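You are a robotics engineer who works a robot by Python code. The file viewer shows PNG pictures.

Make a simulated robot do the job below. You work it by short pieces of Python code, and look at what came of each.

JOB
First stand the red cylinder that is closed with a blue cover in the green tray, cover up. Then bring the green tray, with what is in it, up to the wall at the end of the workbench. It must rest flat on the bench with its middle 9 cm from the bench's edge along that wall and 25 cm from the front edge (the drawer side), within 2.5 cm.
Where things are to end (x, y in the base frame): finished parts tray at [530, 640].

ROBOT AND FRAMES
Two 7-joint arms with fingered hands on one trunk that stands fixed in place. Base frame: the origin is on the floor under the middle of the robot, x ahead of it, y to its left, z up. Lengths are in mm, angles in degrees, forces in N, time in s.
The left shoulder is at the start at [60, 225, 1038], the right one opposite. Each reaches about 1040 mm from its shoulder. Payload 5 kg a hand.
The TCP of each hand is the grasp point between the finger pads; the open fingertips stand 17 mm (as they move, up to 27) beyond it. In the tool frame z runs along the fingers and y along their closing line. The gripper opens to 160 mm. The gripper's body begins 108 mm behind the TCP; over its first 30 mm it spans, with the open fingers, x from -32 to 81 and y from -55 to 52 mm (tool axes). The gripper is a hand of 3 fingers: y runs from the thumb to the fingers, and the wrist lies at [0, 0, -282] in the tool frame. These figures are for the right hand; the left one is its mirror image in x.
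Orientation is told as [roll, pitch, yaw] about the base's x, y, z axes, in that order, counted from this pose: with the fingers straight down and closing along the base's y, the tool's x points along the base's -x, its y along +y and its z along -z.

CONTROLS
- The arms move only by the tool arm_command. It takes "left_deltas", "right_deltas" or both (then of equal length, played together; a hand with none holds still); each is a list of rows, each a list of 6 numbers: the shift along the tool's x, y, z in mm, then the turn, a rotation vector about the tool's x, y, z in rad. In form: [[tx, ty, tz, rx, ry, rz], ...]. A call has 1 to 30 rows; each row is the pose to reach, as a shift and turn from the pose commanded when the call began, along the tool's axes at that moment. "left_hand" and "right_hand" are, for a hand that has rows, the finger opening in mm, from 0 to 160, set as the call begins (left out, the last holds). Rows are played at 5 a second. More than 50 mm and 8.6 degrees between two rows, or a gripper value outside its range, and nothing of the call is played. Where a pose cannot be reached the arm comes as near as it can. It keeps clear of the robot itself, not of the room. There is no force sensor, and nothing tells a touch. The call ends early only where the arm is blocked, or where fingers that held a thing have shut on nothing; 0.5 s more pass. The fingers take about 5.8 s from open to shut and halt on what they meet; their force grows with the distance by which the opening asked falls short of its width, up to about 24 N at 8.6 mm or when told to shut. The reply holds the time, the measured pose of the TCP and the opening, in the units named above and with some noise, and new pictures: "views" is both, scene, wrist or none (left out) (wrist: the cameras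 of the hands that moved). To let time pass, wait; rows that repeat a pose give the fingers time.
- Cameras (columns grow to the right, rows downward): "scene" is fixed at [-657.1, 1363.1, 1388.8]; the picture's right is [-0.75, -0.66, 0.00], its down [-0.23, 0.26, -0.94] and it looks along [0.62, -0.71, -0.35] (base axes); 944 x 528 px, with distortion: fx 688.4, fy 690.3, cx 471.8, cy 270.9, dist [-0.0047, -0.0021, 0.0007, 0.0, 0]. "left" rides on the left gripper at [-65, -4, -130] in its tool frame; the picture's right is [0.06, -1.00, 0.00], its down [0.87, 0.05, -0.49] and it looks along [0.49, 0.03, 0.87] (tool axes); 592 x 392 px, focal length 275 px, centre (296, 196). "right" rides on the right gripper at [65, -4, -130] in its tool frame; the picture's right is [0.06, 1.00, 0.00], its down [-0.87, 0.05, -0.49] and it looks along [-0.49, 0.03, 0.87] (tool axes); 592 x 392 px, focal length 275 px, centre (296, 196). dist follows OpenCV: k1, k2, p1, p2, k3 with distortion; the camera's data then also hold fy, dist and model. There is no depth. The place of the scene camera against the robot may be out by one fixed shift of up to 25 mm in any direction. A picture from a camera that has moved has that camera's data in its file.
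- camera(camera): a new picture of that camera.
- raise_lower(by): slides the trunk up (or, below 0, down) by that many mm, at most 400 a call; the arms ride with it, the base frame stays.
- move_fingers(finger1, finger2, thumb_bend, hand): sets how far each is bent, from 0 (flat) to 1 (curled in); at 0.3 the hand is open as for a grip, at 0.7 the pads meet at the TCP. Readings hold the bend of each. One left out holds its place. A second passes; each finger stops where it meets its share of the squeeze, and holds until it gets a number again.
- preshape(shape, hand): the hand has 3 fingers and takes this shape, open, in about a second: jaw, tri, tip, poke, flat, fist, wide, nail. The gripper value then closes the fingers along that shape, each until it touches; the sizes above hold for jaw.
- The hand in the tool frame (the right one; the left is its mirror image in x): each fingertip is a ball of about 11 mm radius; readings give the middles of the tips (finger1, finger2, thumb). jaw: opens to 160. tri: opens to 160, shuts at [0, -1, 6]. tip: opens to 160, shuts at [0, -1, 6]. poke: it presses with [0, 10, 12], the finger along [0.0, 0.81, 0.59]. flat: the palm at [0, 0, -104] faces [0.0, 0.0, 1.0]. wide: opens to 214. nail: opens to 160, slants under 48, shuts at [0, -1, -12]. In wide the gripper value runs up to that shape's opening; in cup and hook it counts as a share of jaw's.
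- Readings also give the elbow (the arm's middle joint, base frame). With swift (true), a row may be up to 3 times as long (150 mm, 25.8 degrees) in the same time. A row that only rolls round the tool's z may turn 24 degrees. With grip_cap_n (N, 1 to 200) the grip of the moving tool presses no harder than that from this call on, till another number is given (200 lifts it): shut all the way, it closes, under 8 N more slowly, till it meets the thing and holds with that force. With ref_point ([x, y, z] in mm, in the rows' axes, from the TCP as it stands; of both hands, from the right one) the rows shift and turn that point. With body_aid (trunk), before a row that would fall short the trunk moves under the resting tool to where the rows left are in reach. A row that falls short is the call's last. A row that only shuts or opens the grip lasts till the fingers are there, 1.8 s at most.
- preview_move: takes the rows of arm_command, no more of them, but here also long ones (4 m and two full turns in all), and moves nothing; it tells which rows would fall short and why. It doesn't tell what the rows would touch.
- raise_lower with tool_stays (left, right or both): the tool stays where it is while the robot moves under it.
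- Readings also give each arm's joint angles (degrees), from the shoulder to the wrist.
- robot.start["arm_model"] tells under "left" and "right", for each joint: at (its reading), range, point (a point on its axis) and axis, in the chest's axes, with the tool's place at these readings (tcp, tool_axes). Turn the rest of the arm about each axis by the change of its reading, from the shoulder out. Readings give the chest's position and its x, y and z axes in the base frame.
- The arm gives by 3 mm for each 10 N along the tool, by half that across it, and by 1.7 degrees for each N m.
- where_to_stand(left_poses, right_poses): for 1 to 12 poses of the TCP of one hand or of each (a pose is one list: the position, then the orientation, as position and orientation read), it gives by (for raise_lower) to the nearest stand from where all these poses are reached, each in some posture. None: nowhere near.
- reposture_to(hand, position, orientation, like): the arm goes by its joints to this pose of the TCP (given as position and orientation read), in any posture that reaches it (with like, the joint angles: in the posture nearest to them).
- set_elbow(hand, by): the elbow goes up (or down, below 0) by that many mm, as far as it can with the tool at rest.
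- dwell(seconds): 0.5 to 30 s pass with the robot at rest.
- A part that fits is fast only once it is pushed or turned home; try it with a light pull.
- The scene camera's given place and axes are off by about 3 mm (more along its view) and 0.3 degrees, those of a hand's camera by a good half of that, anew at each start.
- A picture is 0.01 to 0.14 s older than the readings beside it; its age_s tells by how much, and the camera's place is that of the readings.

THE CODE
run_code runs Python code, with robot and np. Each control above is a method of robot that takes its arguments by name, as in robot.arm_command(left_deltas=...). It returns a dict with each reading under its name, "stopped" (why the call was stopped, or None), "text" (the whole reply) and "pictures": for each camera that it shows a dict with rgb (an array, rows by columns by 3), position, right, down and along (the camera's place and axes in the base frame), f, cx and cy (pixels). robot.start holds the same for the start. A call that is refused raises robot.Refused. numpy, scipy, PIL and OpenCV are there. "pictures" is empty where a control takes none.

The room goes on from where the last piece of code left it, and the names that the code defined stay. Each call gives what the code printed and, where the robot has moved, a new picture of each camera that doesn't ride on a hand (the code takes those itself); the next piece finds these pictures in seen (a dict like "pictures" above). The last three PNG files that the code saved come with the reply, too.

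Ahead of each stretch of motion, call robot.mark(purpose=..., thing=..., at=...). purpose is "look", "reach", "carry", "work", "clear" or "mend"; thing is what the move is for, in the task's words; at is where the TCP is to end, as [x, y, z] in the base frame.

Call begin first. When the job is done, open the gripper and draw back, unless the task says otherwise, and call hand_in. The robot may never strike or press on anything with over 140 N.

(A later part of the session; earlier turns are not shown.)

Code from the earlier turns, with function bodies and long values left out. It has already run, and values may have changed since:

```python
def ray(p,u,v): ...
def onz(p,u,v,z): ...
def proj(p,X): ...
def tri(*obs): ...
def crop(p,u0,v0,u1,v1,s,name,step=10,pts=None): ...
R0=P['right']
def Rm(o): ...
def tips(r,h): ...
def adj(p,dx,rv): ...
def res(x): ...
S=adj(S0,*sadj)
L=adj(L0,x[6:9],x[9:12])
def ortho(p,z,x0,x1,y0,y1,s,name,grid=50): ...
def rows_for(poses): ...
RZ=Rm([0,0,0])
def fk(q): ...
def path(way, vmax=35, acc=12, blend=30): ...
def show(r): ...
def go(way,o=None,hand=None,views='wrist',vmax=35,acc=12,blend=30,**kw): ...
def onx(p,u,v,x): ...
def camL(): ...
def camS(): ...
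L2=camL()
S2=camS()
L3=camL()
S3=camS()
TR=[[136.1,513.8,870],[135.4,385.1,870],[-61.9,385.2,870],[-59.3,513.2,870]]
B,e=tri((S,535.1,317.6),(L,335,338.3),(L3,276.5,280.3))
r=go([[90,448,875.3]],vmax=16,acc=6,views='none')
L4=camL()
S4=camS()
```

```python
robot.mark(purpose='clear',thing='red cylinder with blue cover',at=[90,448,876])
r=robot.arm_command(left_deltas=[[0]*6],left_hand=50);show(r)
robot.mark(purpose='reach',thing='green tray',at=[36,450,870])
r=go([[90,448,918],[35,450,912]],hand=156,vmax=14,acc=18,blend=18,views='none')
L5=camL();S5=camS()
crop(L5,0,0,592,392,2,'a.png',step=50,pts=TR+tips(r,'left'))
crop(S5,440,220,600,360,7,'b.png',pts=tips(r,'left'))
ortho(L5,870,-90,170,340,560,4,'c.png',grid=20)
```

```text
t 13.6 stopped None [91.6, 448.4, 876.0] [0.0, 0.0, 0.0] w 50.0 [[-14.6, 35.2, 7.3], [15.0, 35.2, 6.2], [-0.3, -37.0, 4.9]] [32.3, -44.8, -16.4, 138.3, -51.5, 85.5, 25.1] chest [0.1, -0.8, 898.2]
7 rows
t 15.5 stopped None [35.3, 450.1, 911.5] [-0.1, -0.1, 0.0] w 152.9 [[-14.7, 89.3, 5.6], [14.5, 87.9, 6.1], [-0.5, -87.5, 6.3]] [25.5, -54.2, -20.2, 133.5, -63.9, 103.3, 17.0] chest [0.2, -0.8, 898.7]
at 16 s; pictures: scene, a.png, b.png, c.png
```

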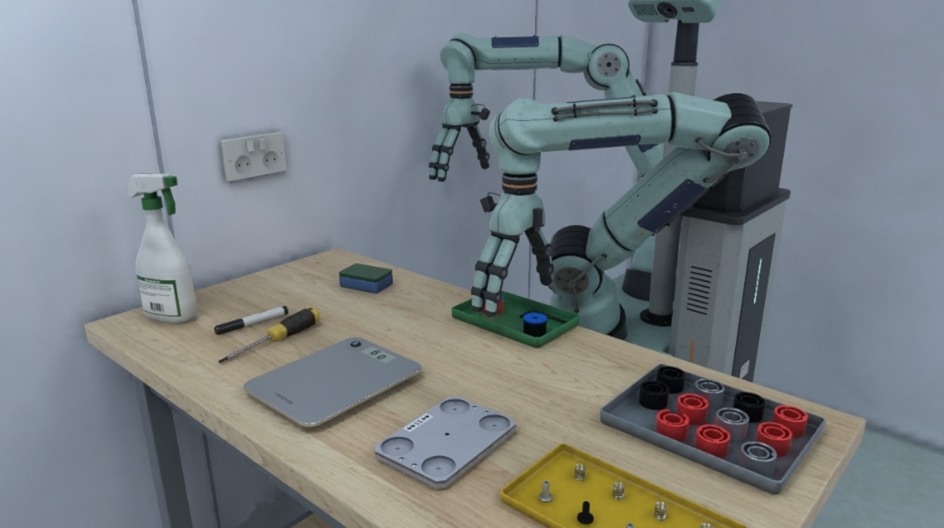

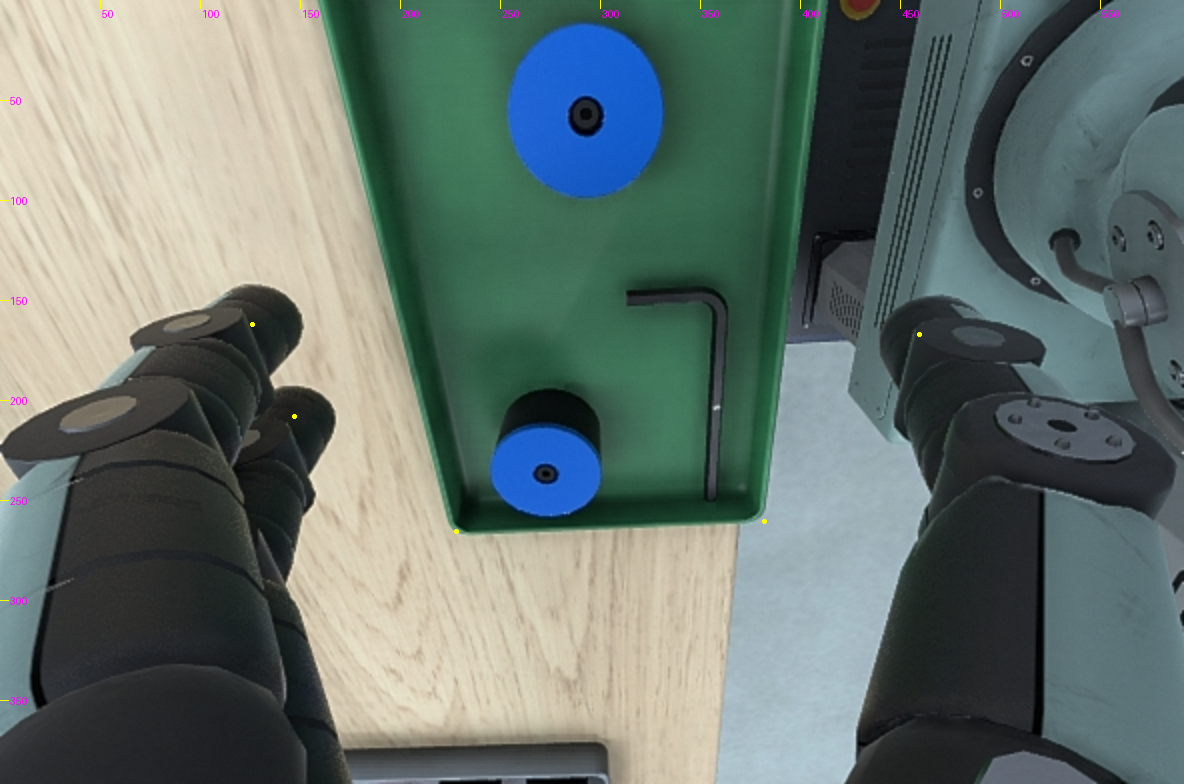

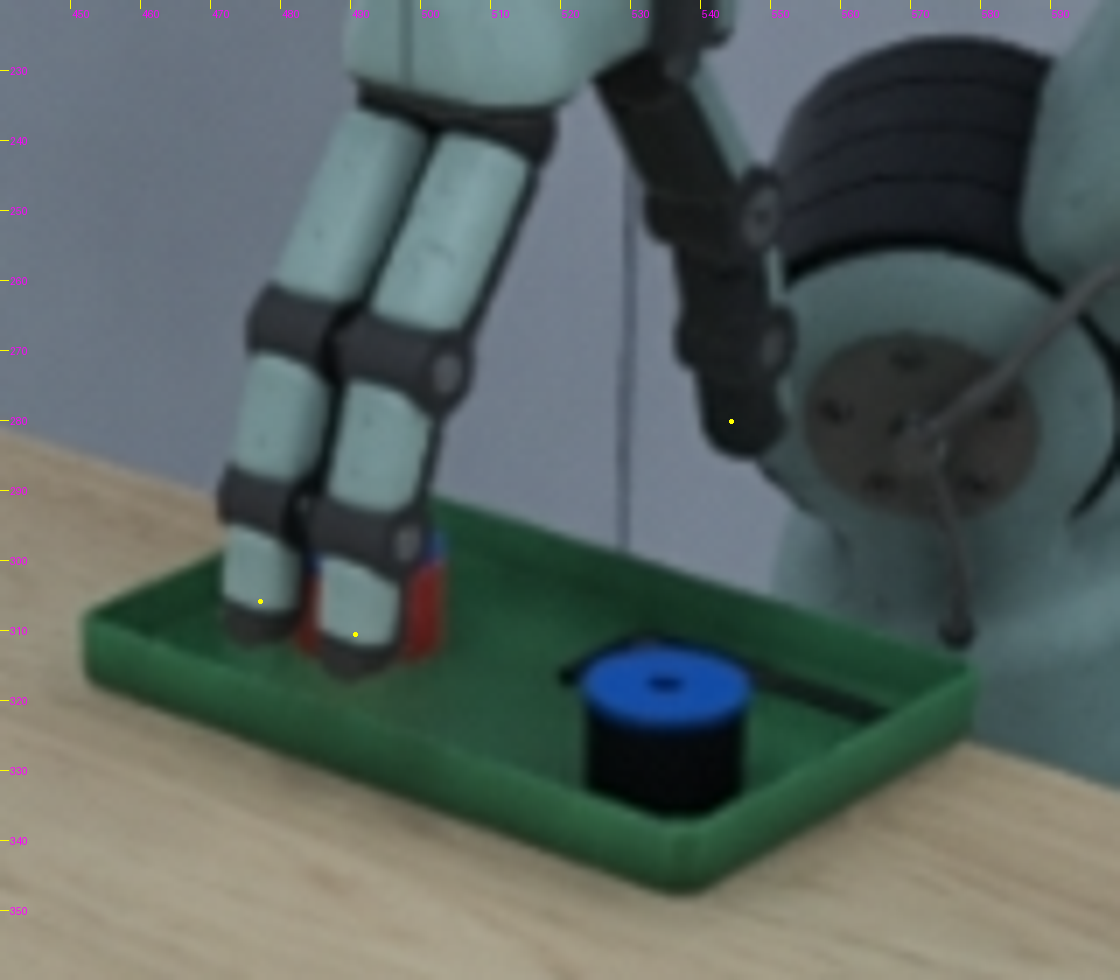

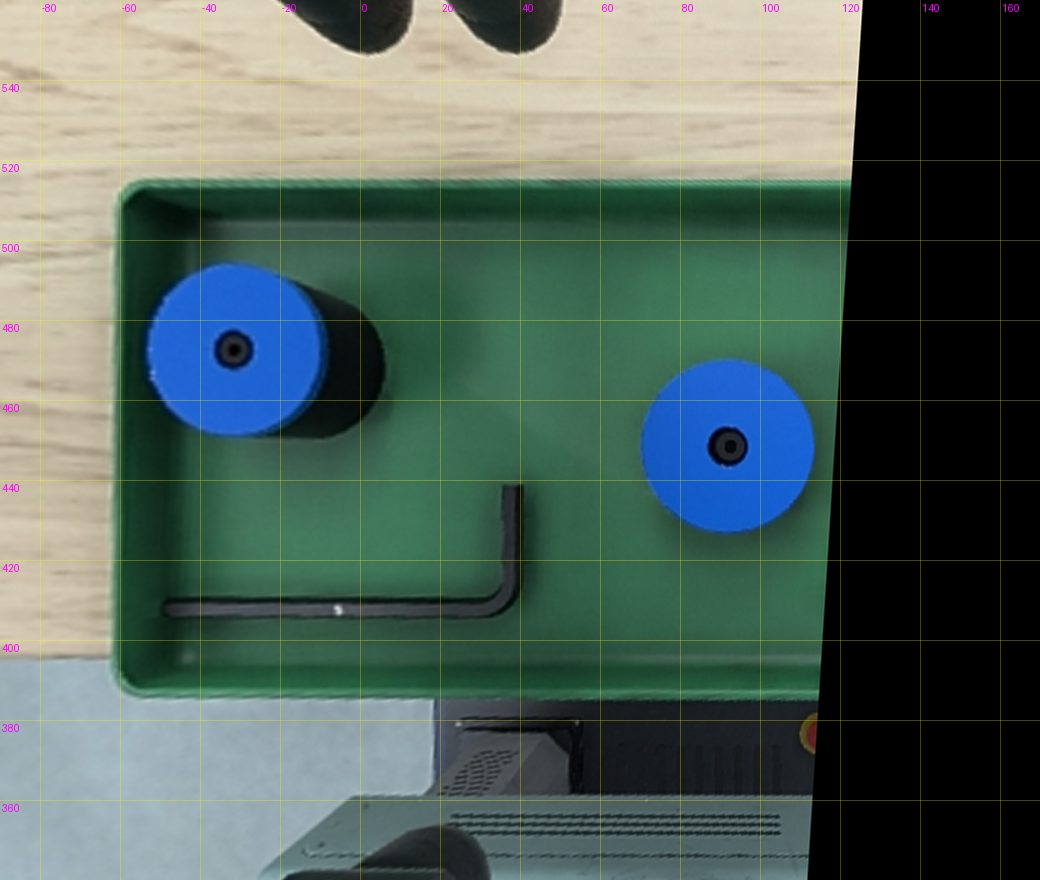

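```python
pv=robot.preview_move(left_deltas=rows_for([(w,RZ) for w in [[35,450,869],[35,450,925],[200,560,925],[525,640,925],[525,640,869],[525,640,960]]]))
print(pv['text'])
if 'fall short' not in pv['text'] or 'no row' in pv['text']:
    robot.mark(purpose='reach',thing='green tray',at=[35,450,869])
    r=go([[35,450,869]],vmax=16,acc=7,views='none')
    r=robot.arm_command(left_deltas=[[0]*6],left_hand=0,grip_cap_n=20);show(r)
    L6=camL();S6=camS()
    crop(L6,0,0,592,392,2,'a.png',step=50,pts=TR+tips(r,'left'))
    crop(S6,440,220,600,360,7,'b.png',pts=tips(r,'left'))
```

```text
every row is in reach
left fingertips at the last pose, as now bent (base frame): [[541.0, 729.0, 954.0], [511.0, 728.0, 954.0], [526.0, 552.0, 954.0]]
5 rows
t 16.9 stopped None [35.2, 450.4, 869.6] [0.0, 0.0, 0.0] w 155.3 [[-14.7, 89.3, 5.6], [15.4, 89.5, 5.7], [-0.2, -89.7, 4.1]] [24.3, -54.4, -24.5, 139.0, -64.0, 95.5, 22.1] chest [0.1, -0.8, 898.7]
t 18.9 stopped None [35.2, 450.2, 870.1] [-0.2, 0.0, 0.0] w 125.5 [[-14.8, 72.0, 7.2], [15.2, 72.7, 7.1], [0.1, -75.0, 6.4]] [24.3, -54.3, -24.6, 138.9, -64.0, 95.7, 21.9] chest [0.1, -0.8, 898.7]
at 19 s; pictures: scene, a.png, b.png
```

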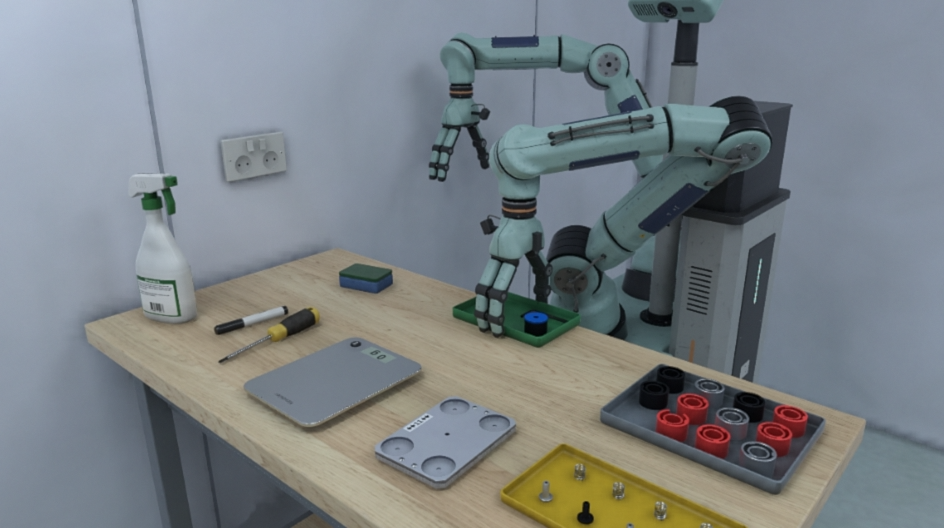

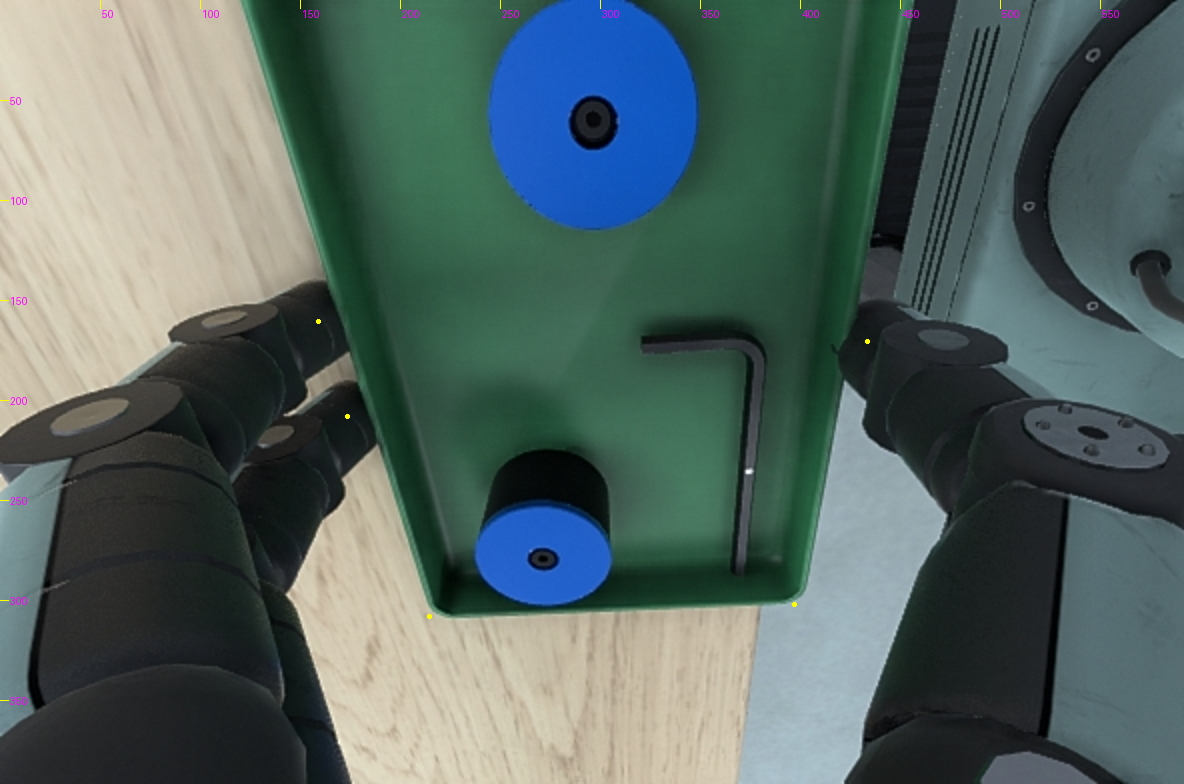

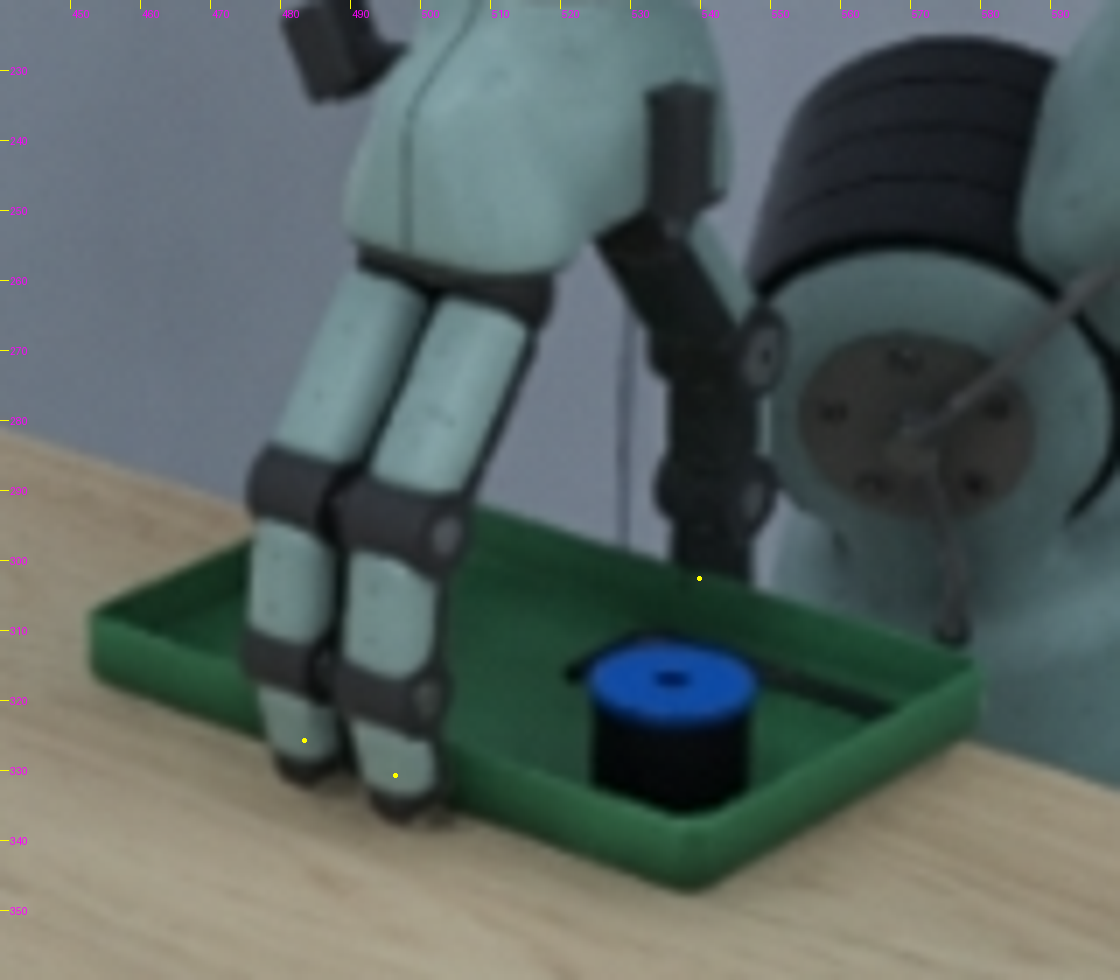

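```python
robot.mark(purpose='carry',thing='green tray',at=[525,641,870])
r=go([[35,451,900],[70,485,925]],vmax=16,acc=6,blend=20,views='none')
L7=camL();S7=camS()
crop(L7,0,0,592,392,2,'a.png',step=50,pts=tips(r,'left'))
d=np.array(r['left_position'])-[35.2,450.2,870.1]+[0,-2,0]
crop(S7,400,200,580,340,7,'b.png',pts=[np.array(t)+d for t in TR])
```

```text
8 rows
t 21.0 stopped None [69.8, 486.9, 925.5] [0.0, 0.1, 0.0] w 124.7 [[-14.8, 72.0, 7.2], [15.2, 72.7, 7.1], [0.1, -75.0, 6.4]] [22.6, -46.4, -21.4, 127.5, -62.0, 100.8, 19.2] chest [0.1, -0.7, 897.7]
at 21 s; pictures: scene, a.png, b.png
```

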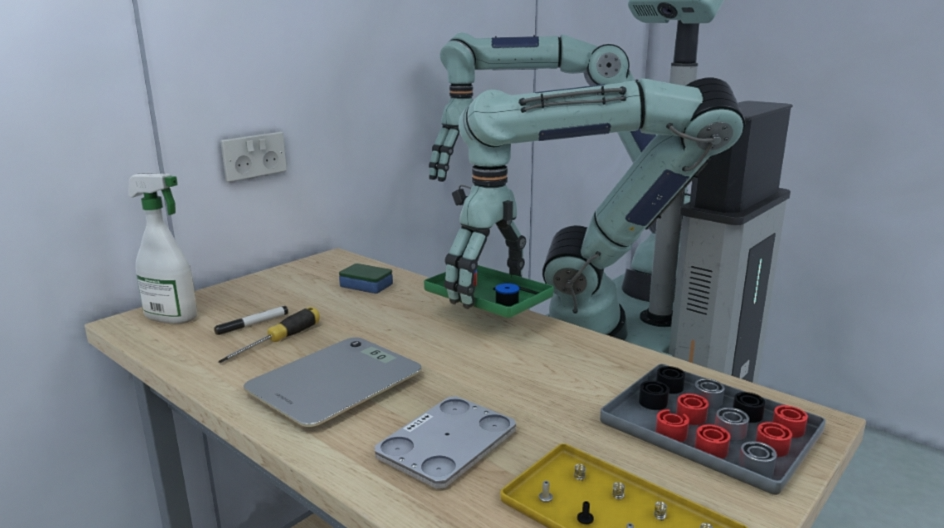

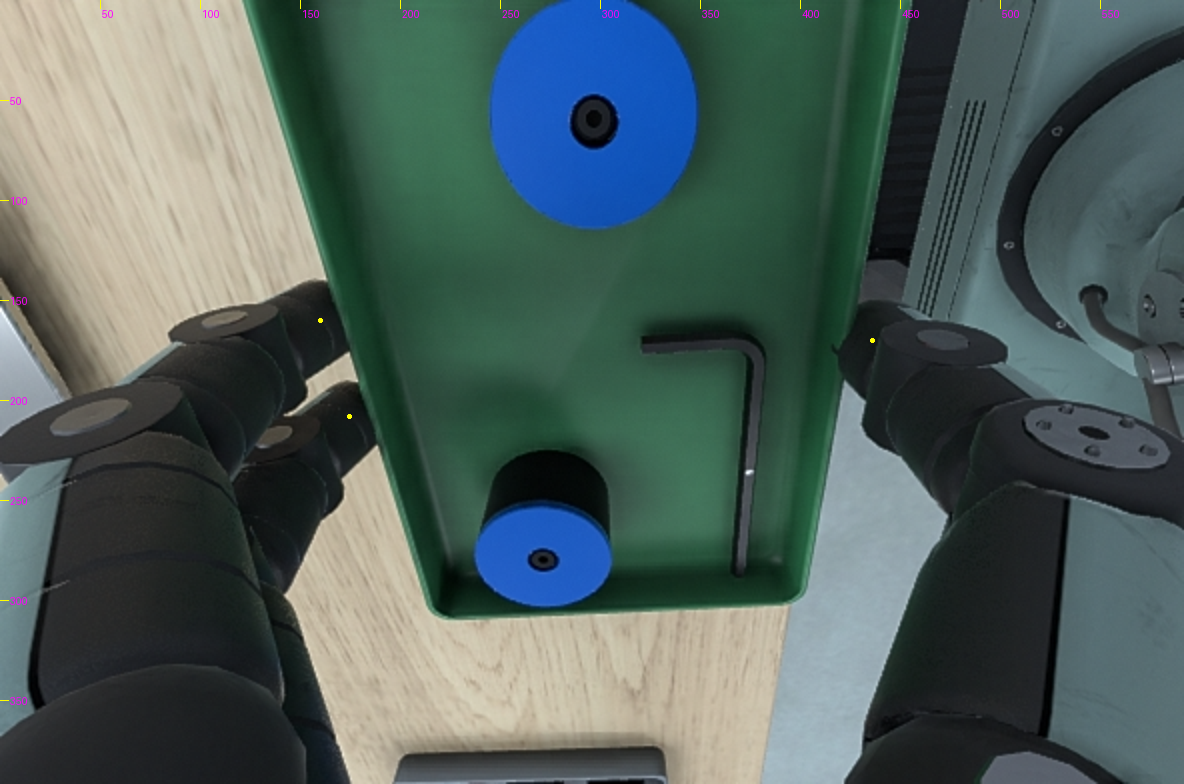

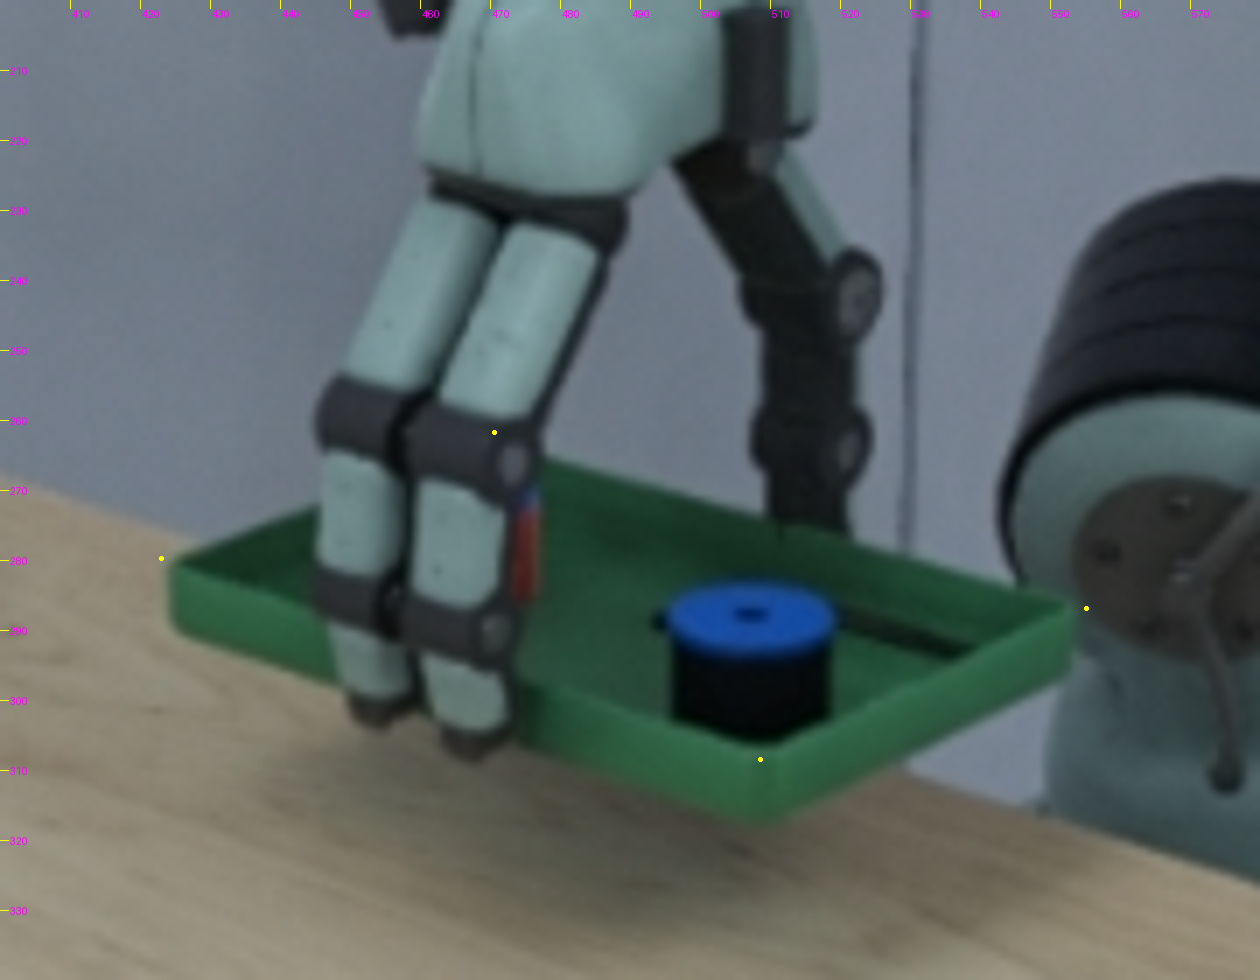

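```python
R1=robot.camera(camera='right')['pictures']['right']
crop(R1,0,0,592,392,2,'a.png',step=50,pts=[[620,390,850],[620,450,850],[620,500,850]])
def line2(p,u,v):
    o,d=ray(p,u,v);return o[:2],d[:2]/np.linalg.norm(d[:2])
for sp in[(530.5,205),(529.5,275)]:
    for rp in[(1,152),(90,118.7)]:
        o1,d1=line2(S,*sp);o2,d2=line2(R0,*rp)
        t=np.linalg.solve(np.c_[d1,-d2],o2-o1);print(o1+d1*t[0])
tt=[[530+a,640+b,z] for a in(-99,99) for b in(-64,64) for z in (850,870)]
crop(S7,70,160,410,380,4,'b.png',step=20,pts=tt+[[620,390,850],[620,970,850]])
```

```text
[ 653.9 -430.8]
[ 654.8 -432. ]
[ 660.4 -447.2]
[ 661.3 -448.5]
at 21 s; pictures: a.png, b.png
```

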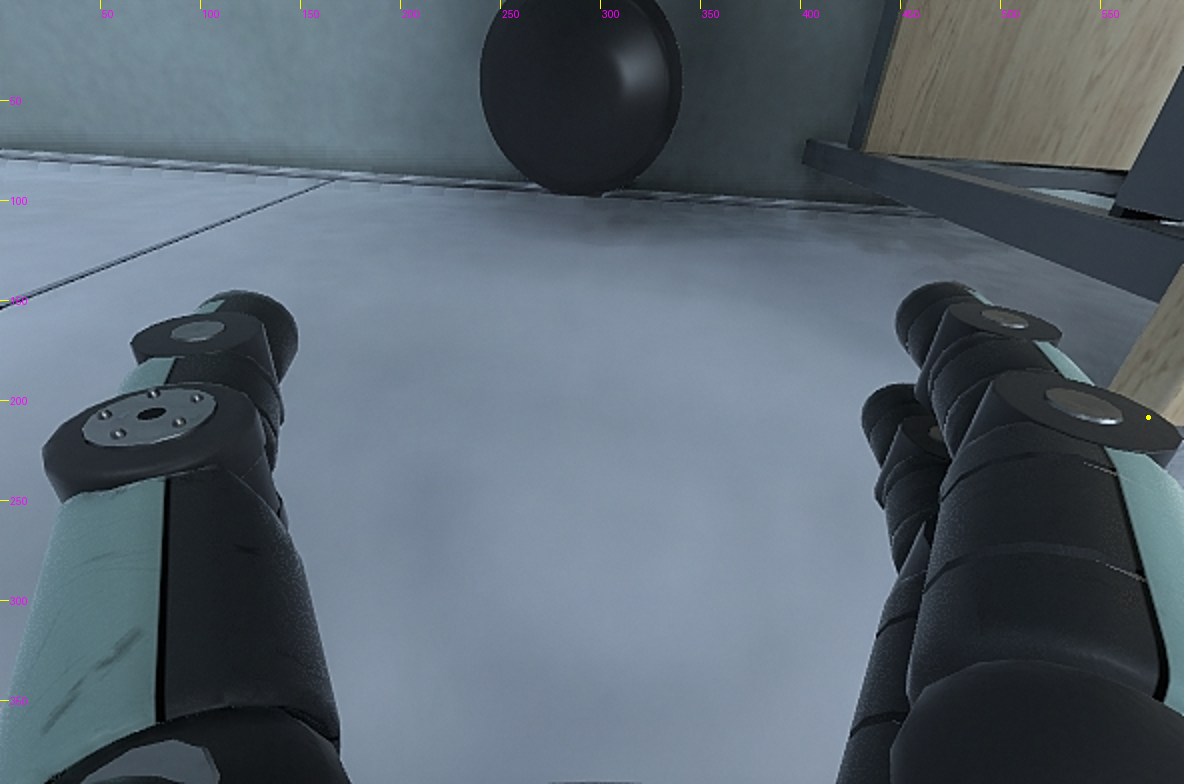

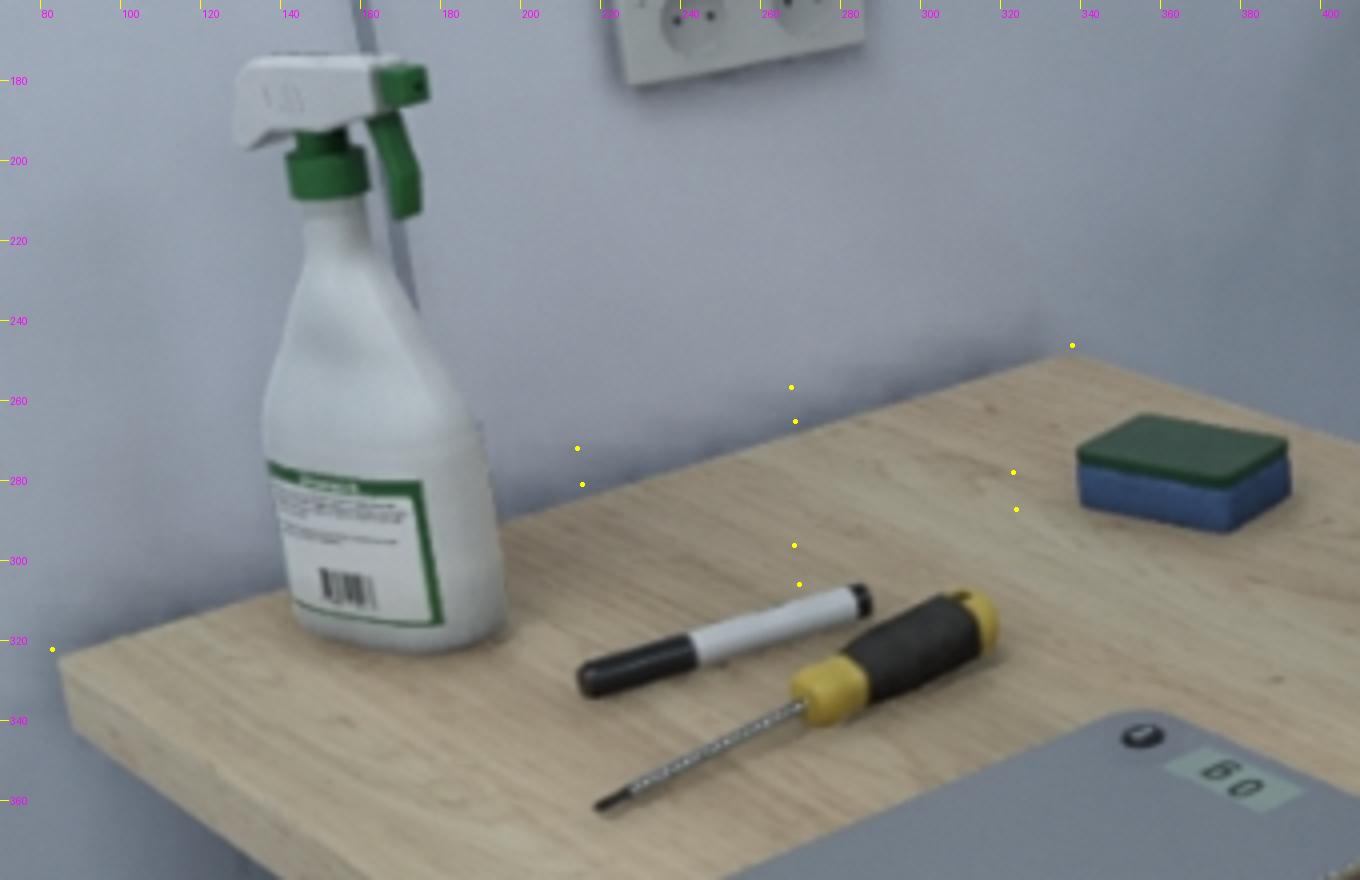

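```python
robot.mark(purpose='carry',thing='green tray',at=[526,641,870])
r=go([[525.5,640.5,925],[525.5,640.5,890]],vmax=32,acc=6,blend=25,views='none')
L8=camL();S8=camS()
crop(L8,0,0,592,392,2,'a.png',step=50,pts=tips(r,'left'))
d=np.array(r['left_position'])-[35.2,450.2,870.1]+[0,-2,0]
crop(S8,130,100,410,380,4,'b.png',step=20,pts=[np.array(t)+d for t in TR])
```

```text
21 rows
t 25.6 stopped None [526.6, 640.4, 888.4] [0.0, 0.1, 0.0] w 124.7 [[-14.8, 72.0, 7.2], [15.2, 72.7, 7.1], [0.1, -75.0, 6.4]] [17.7, 25.9, -24.7, 63.7, -33.8, 95.5, 22.5] chest [0.3, -0.7, 898.7]
at 26 s; pictures: scene, a.png, b.png
```

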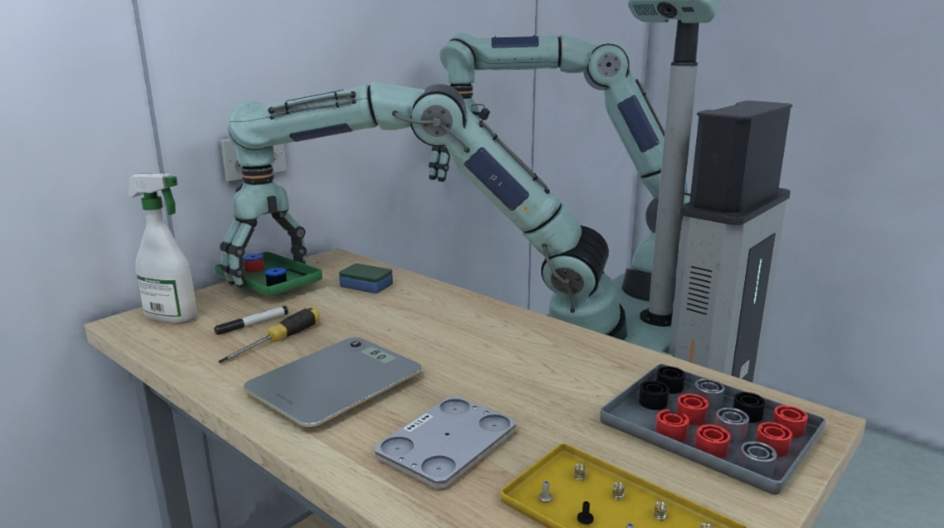

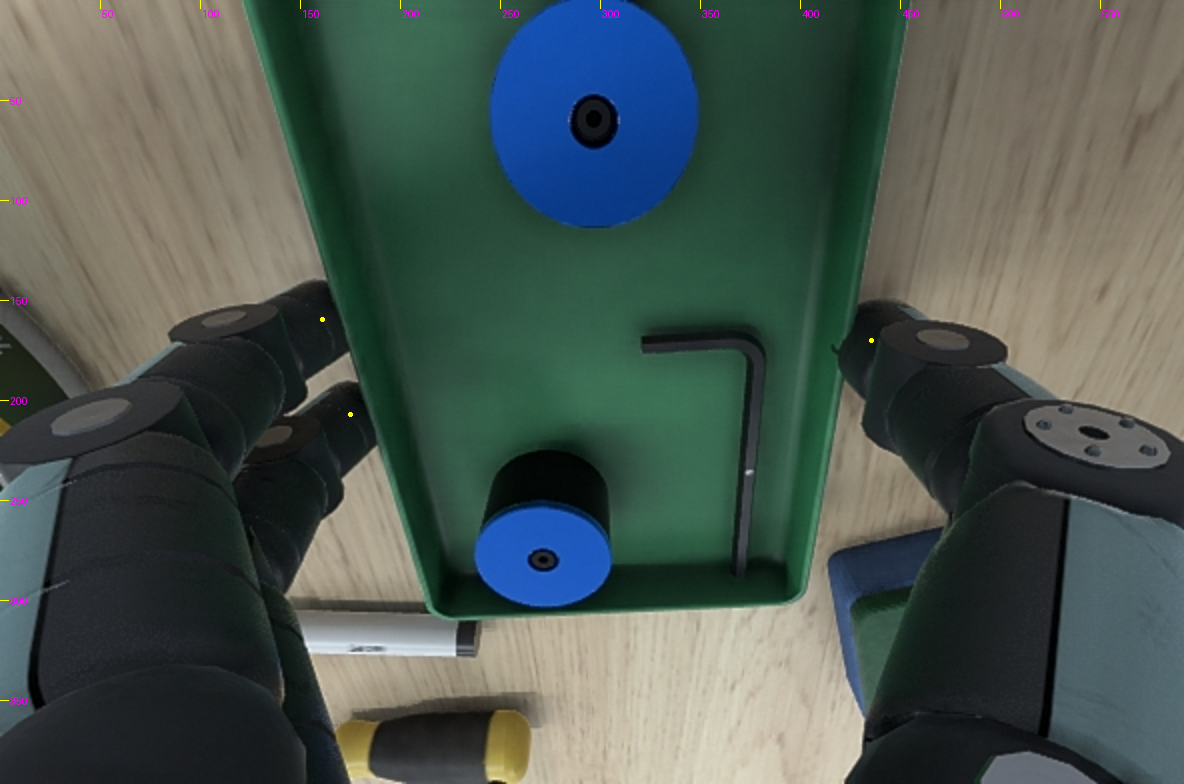

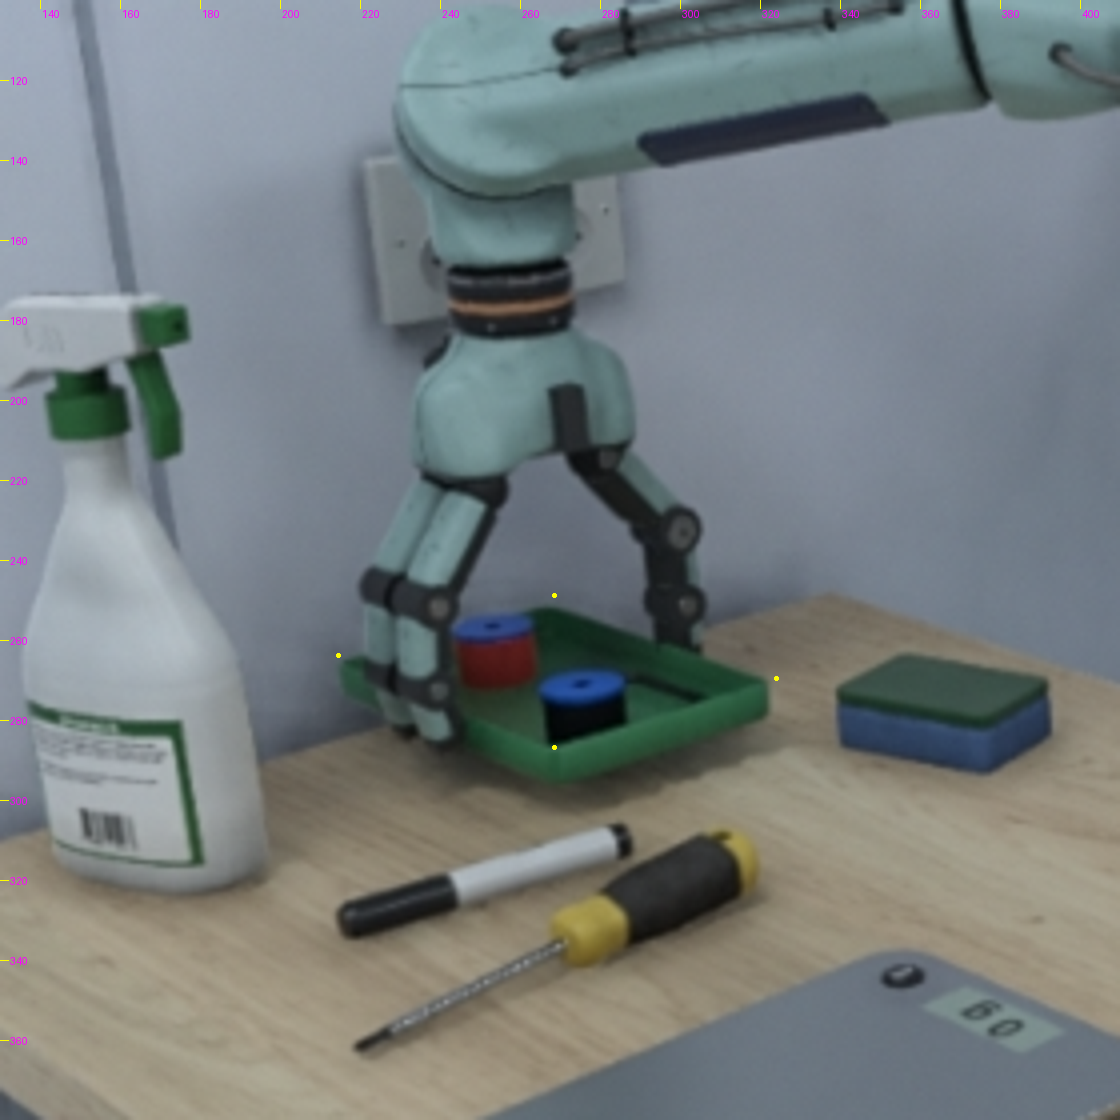

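```python
robot.mark(purpose='carry',thing='green tray',at=[526,641,870])
r=go([[525.5,641.5,870]],vmax=8,acc=4,views='none')
L9=camL();S9=camS()
crop(L9,0,0,592,392,2,'a.png',step=50,pts=tips(r,'left'))
crop(S9,190,210,350,330,7,'b.png',step=20)
```

```text
5 rows
t 26.9 stopped None [527.1, 642.1, 870.1] [0.0, 0.1, 0.0] w 122.7 [[-14.6, 72.0, 7.2], [15.7, 70.9, 7.1], [-0.4, -75.4, 4.9]] [18.1, 26.1, -24.5, 66.3, -32.3, 91.7, 24.1] chest [0.3, -0.7, 898.7]
at 27 s; pictures: scene, a.png, b.png
```

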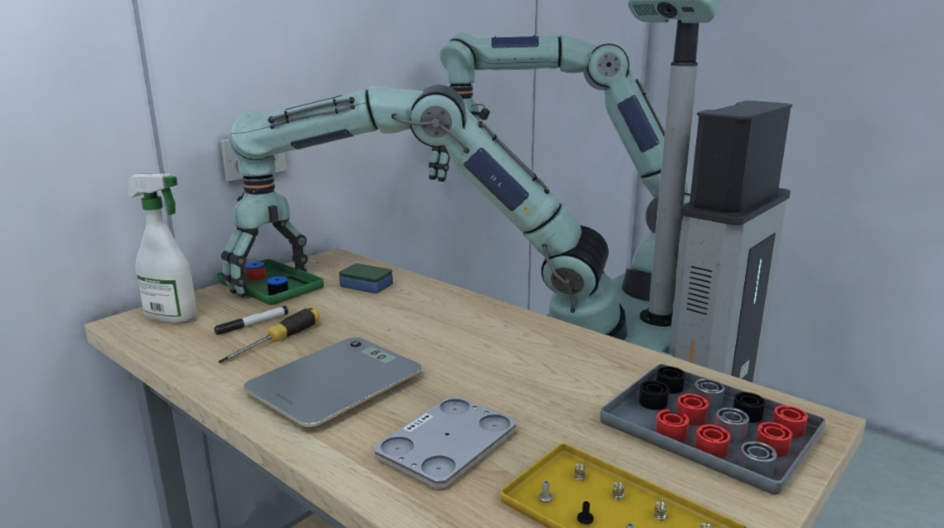

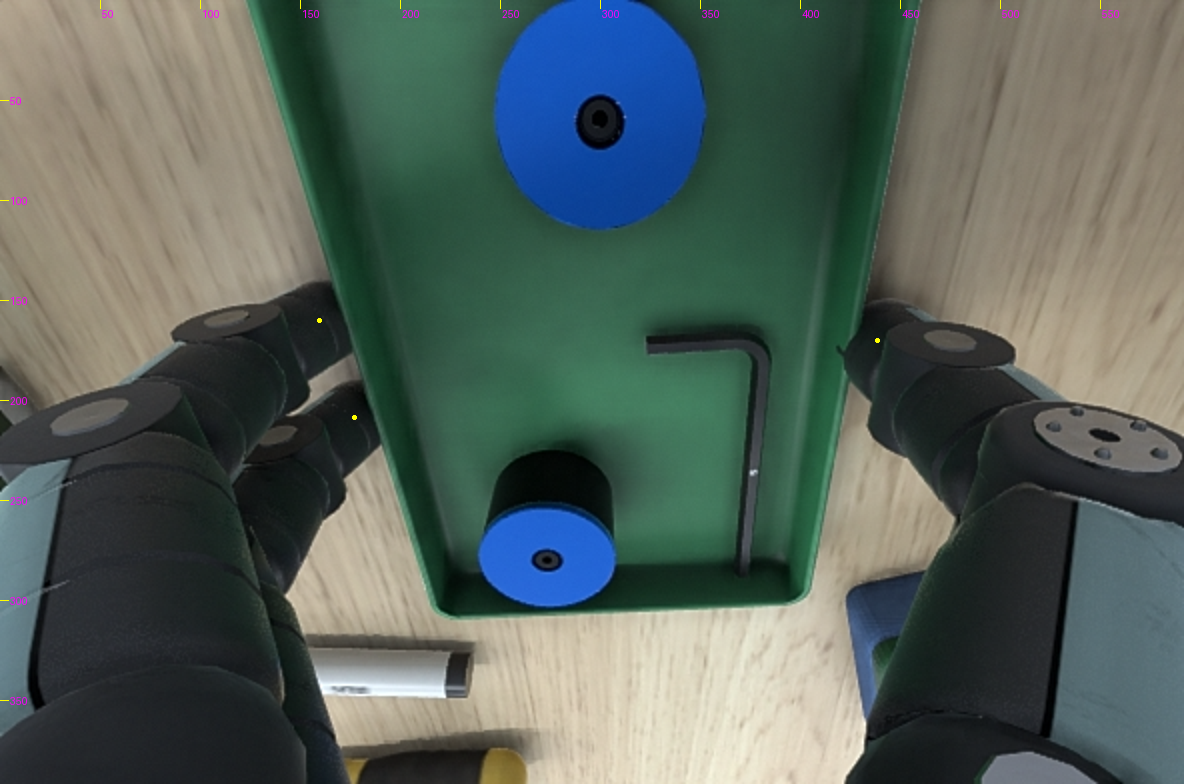

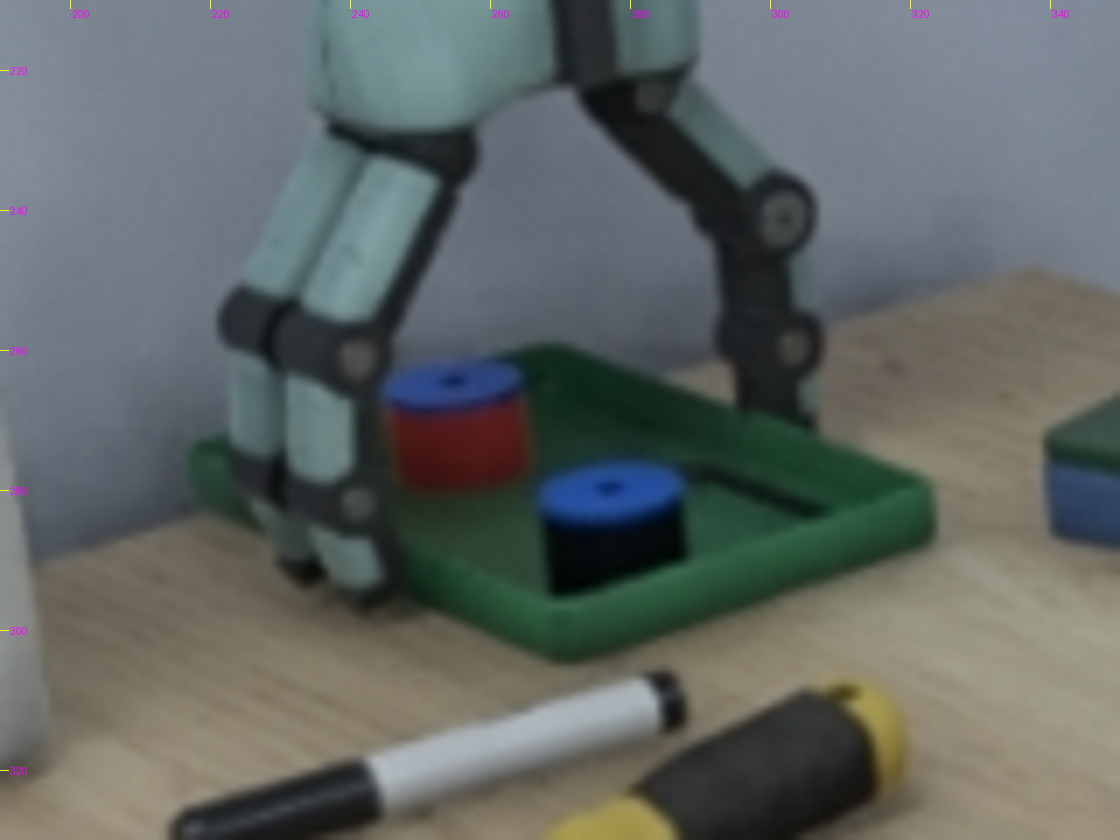

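```python
robot.mark(purpose='clear',thing='green tray',at=[495,610,1010])
r=robot.arm_command(left_deltas=[[0]*6],left_hand=158);show(r)
if r['left_grip_width']>148:
    r=go([[525.5,641.5,935],[495,610,1010]],vmax=32,acc=10,blend=30,views='none')
La=camL();Sa=camS()
crop(La,0,0,592,392,2,'a.png',step=50)
crop(Sa,190,210,350,330,7,'b.png',step=20)
ortho(La,870,380,640,520,760,4,'c.png',grid=20)
```

```text
t 28.5 stopped None [526.5, 640.3, 870.7] [0.0, 0.1, 0.0] w 157.9 [[-14.3, 88.9, 5.9], [15.3, 90.4, 7.7], [0.1, -89.9, 5.5]] [18.1, 26.1, -24.5, 66.3, -32.3, 91.7, 24.2] chest [0.2, -0.7, 898.7]
8 rows
t 30.6 stopped None [495.1, 611.5, 1010.8] [0.0, 0.1, 0.0] w 158.2 [[-14.3, 88.9, 5.9], [15.3, 90.4, 7.7], [-0.1, -90.8, 5.0]] [10.9, 19.2, -26.8, 56.5, -46.2, 115.7, 14.5] chest [0.2, -0.7, 898.7]
at 31 s; pictures: scene, a.png, b.png, c.png
```

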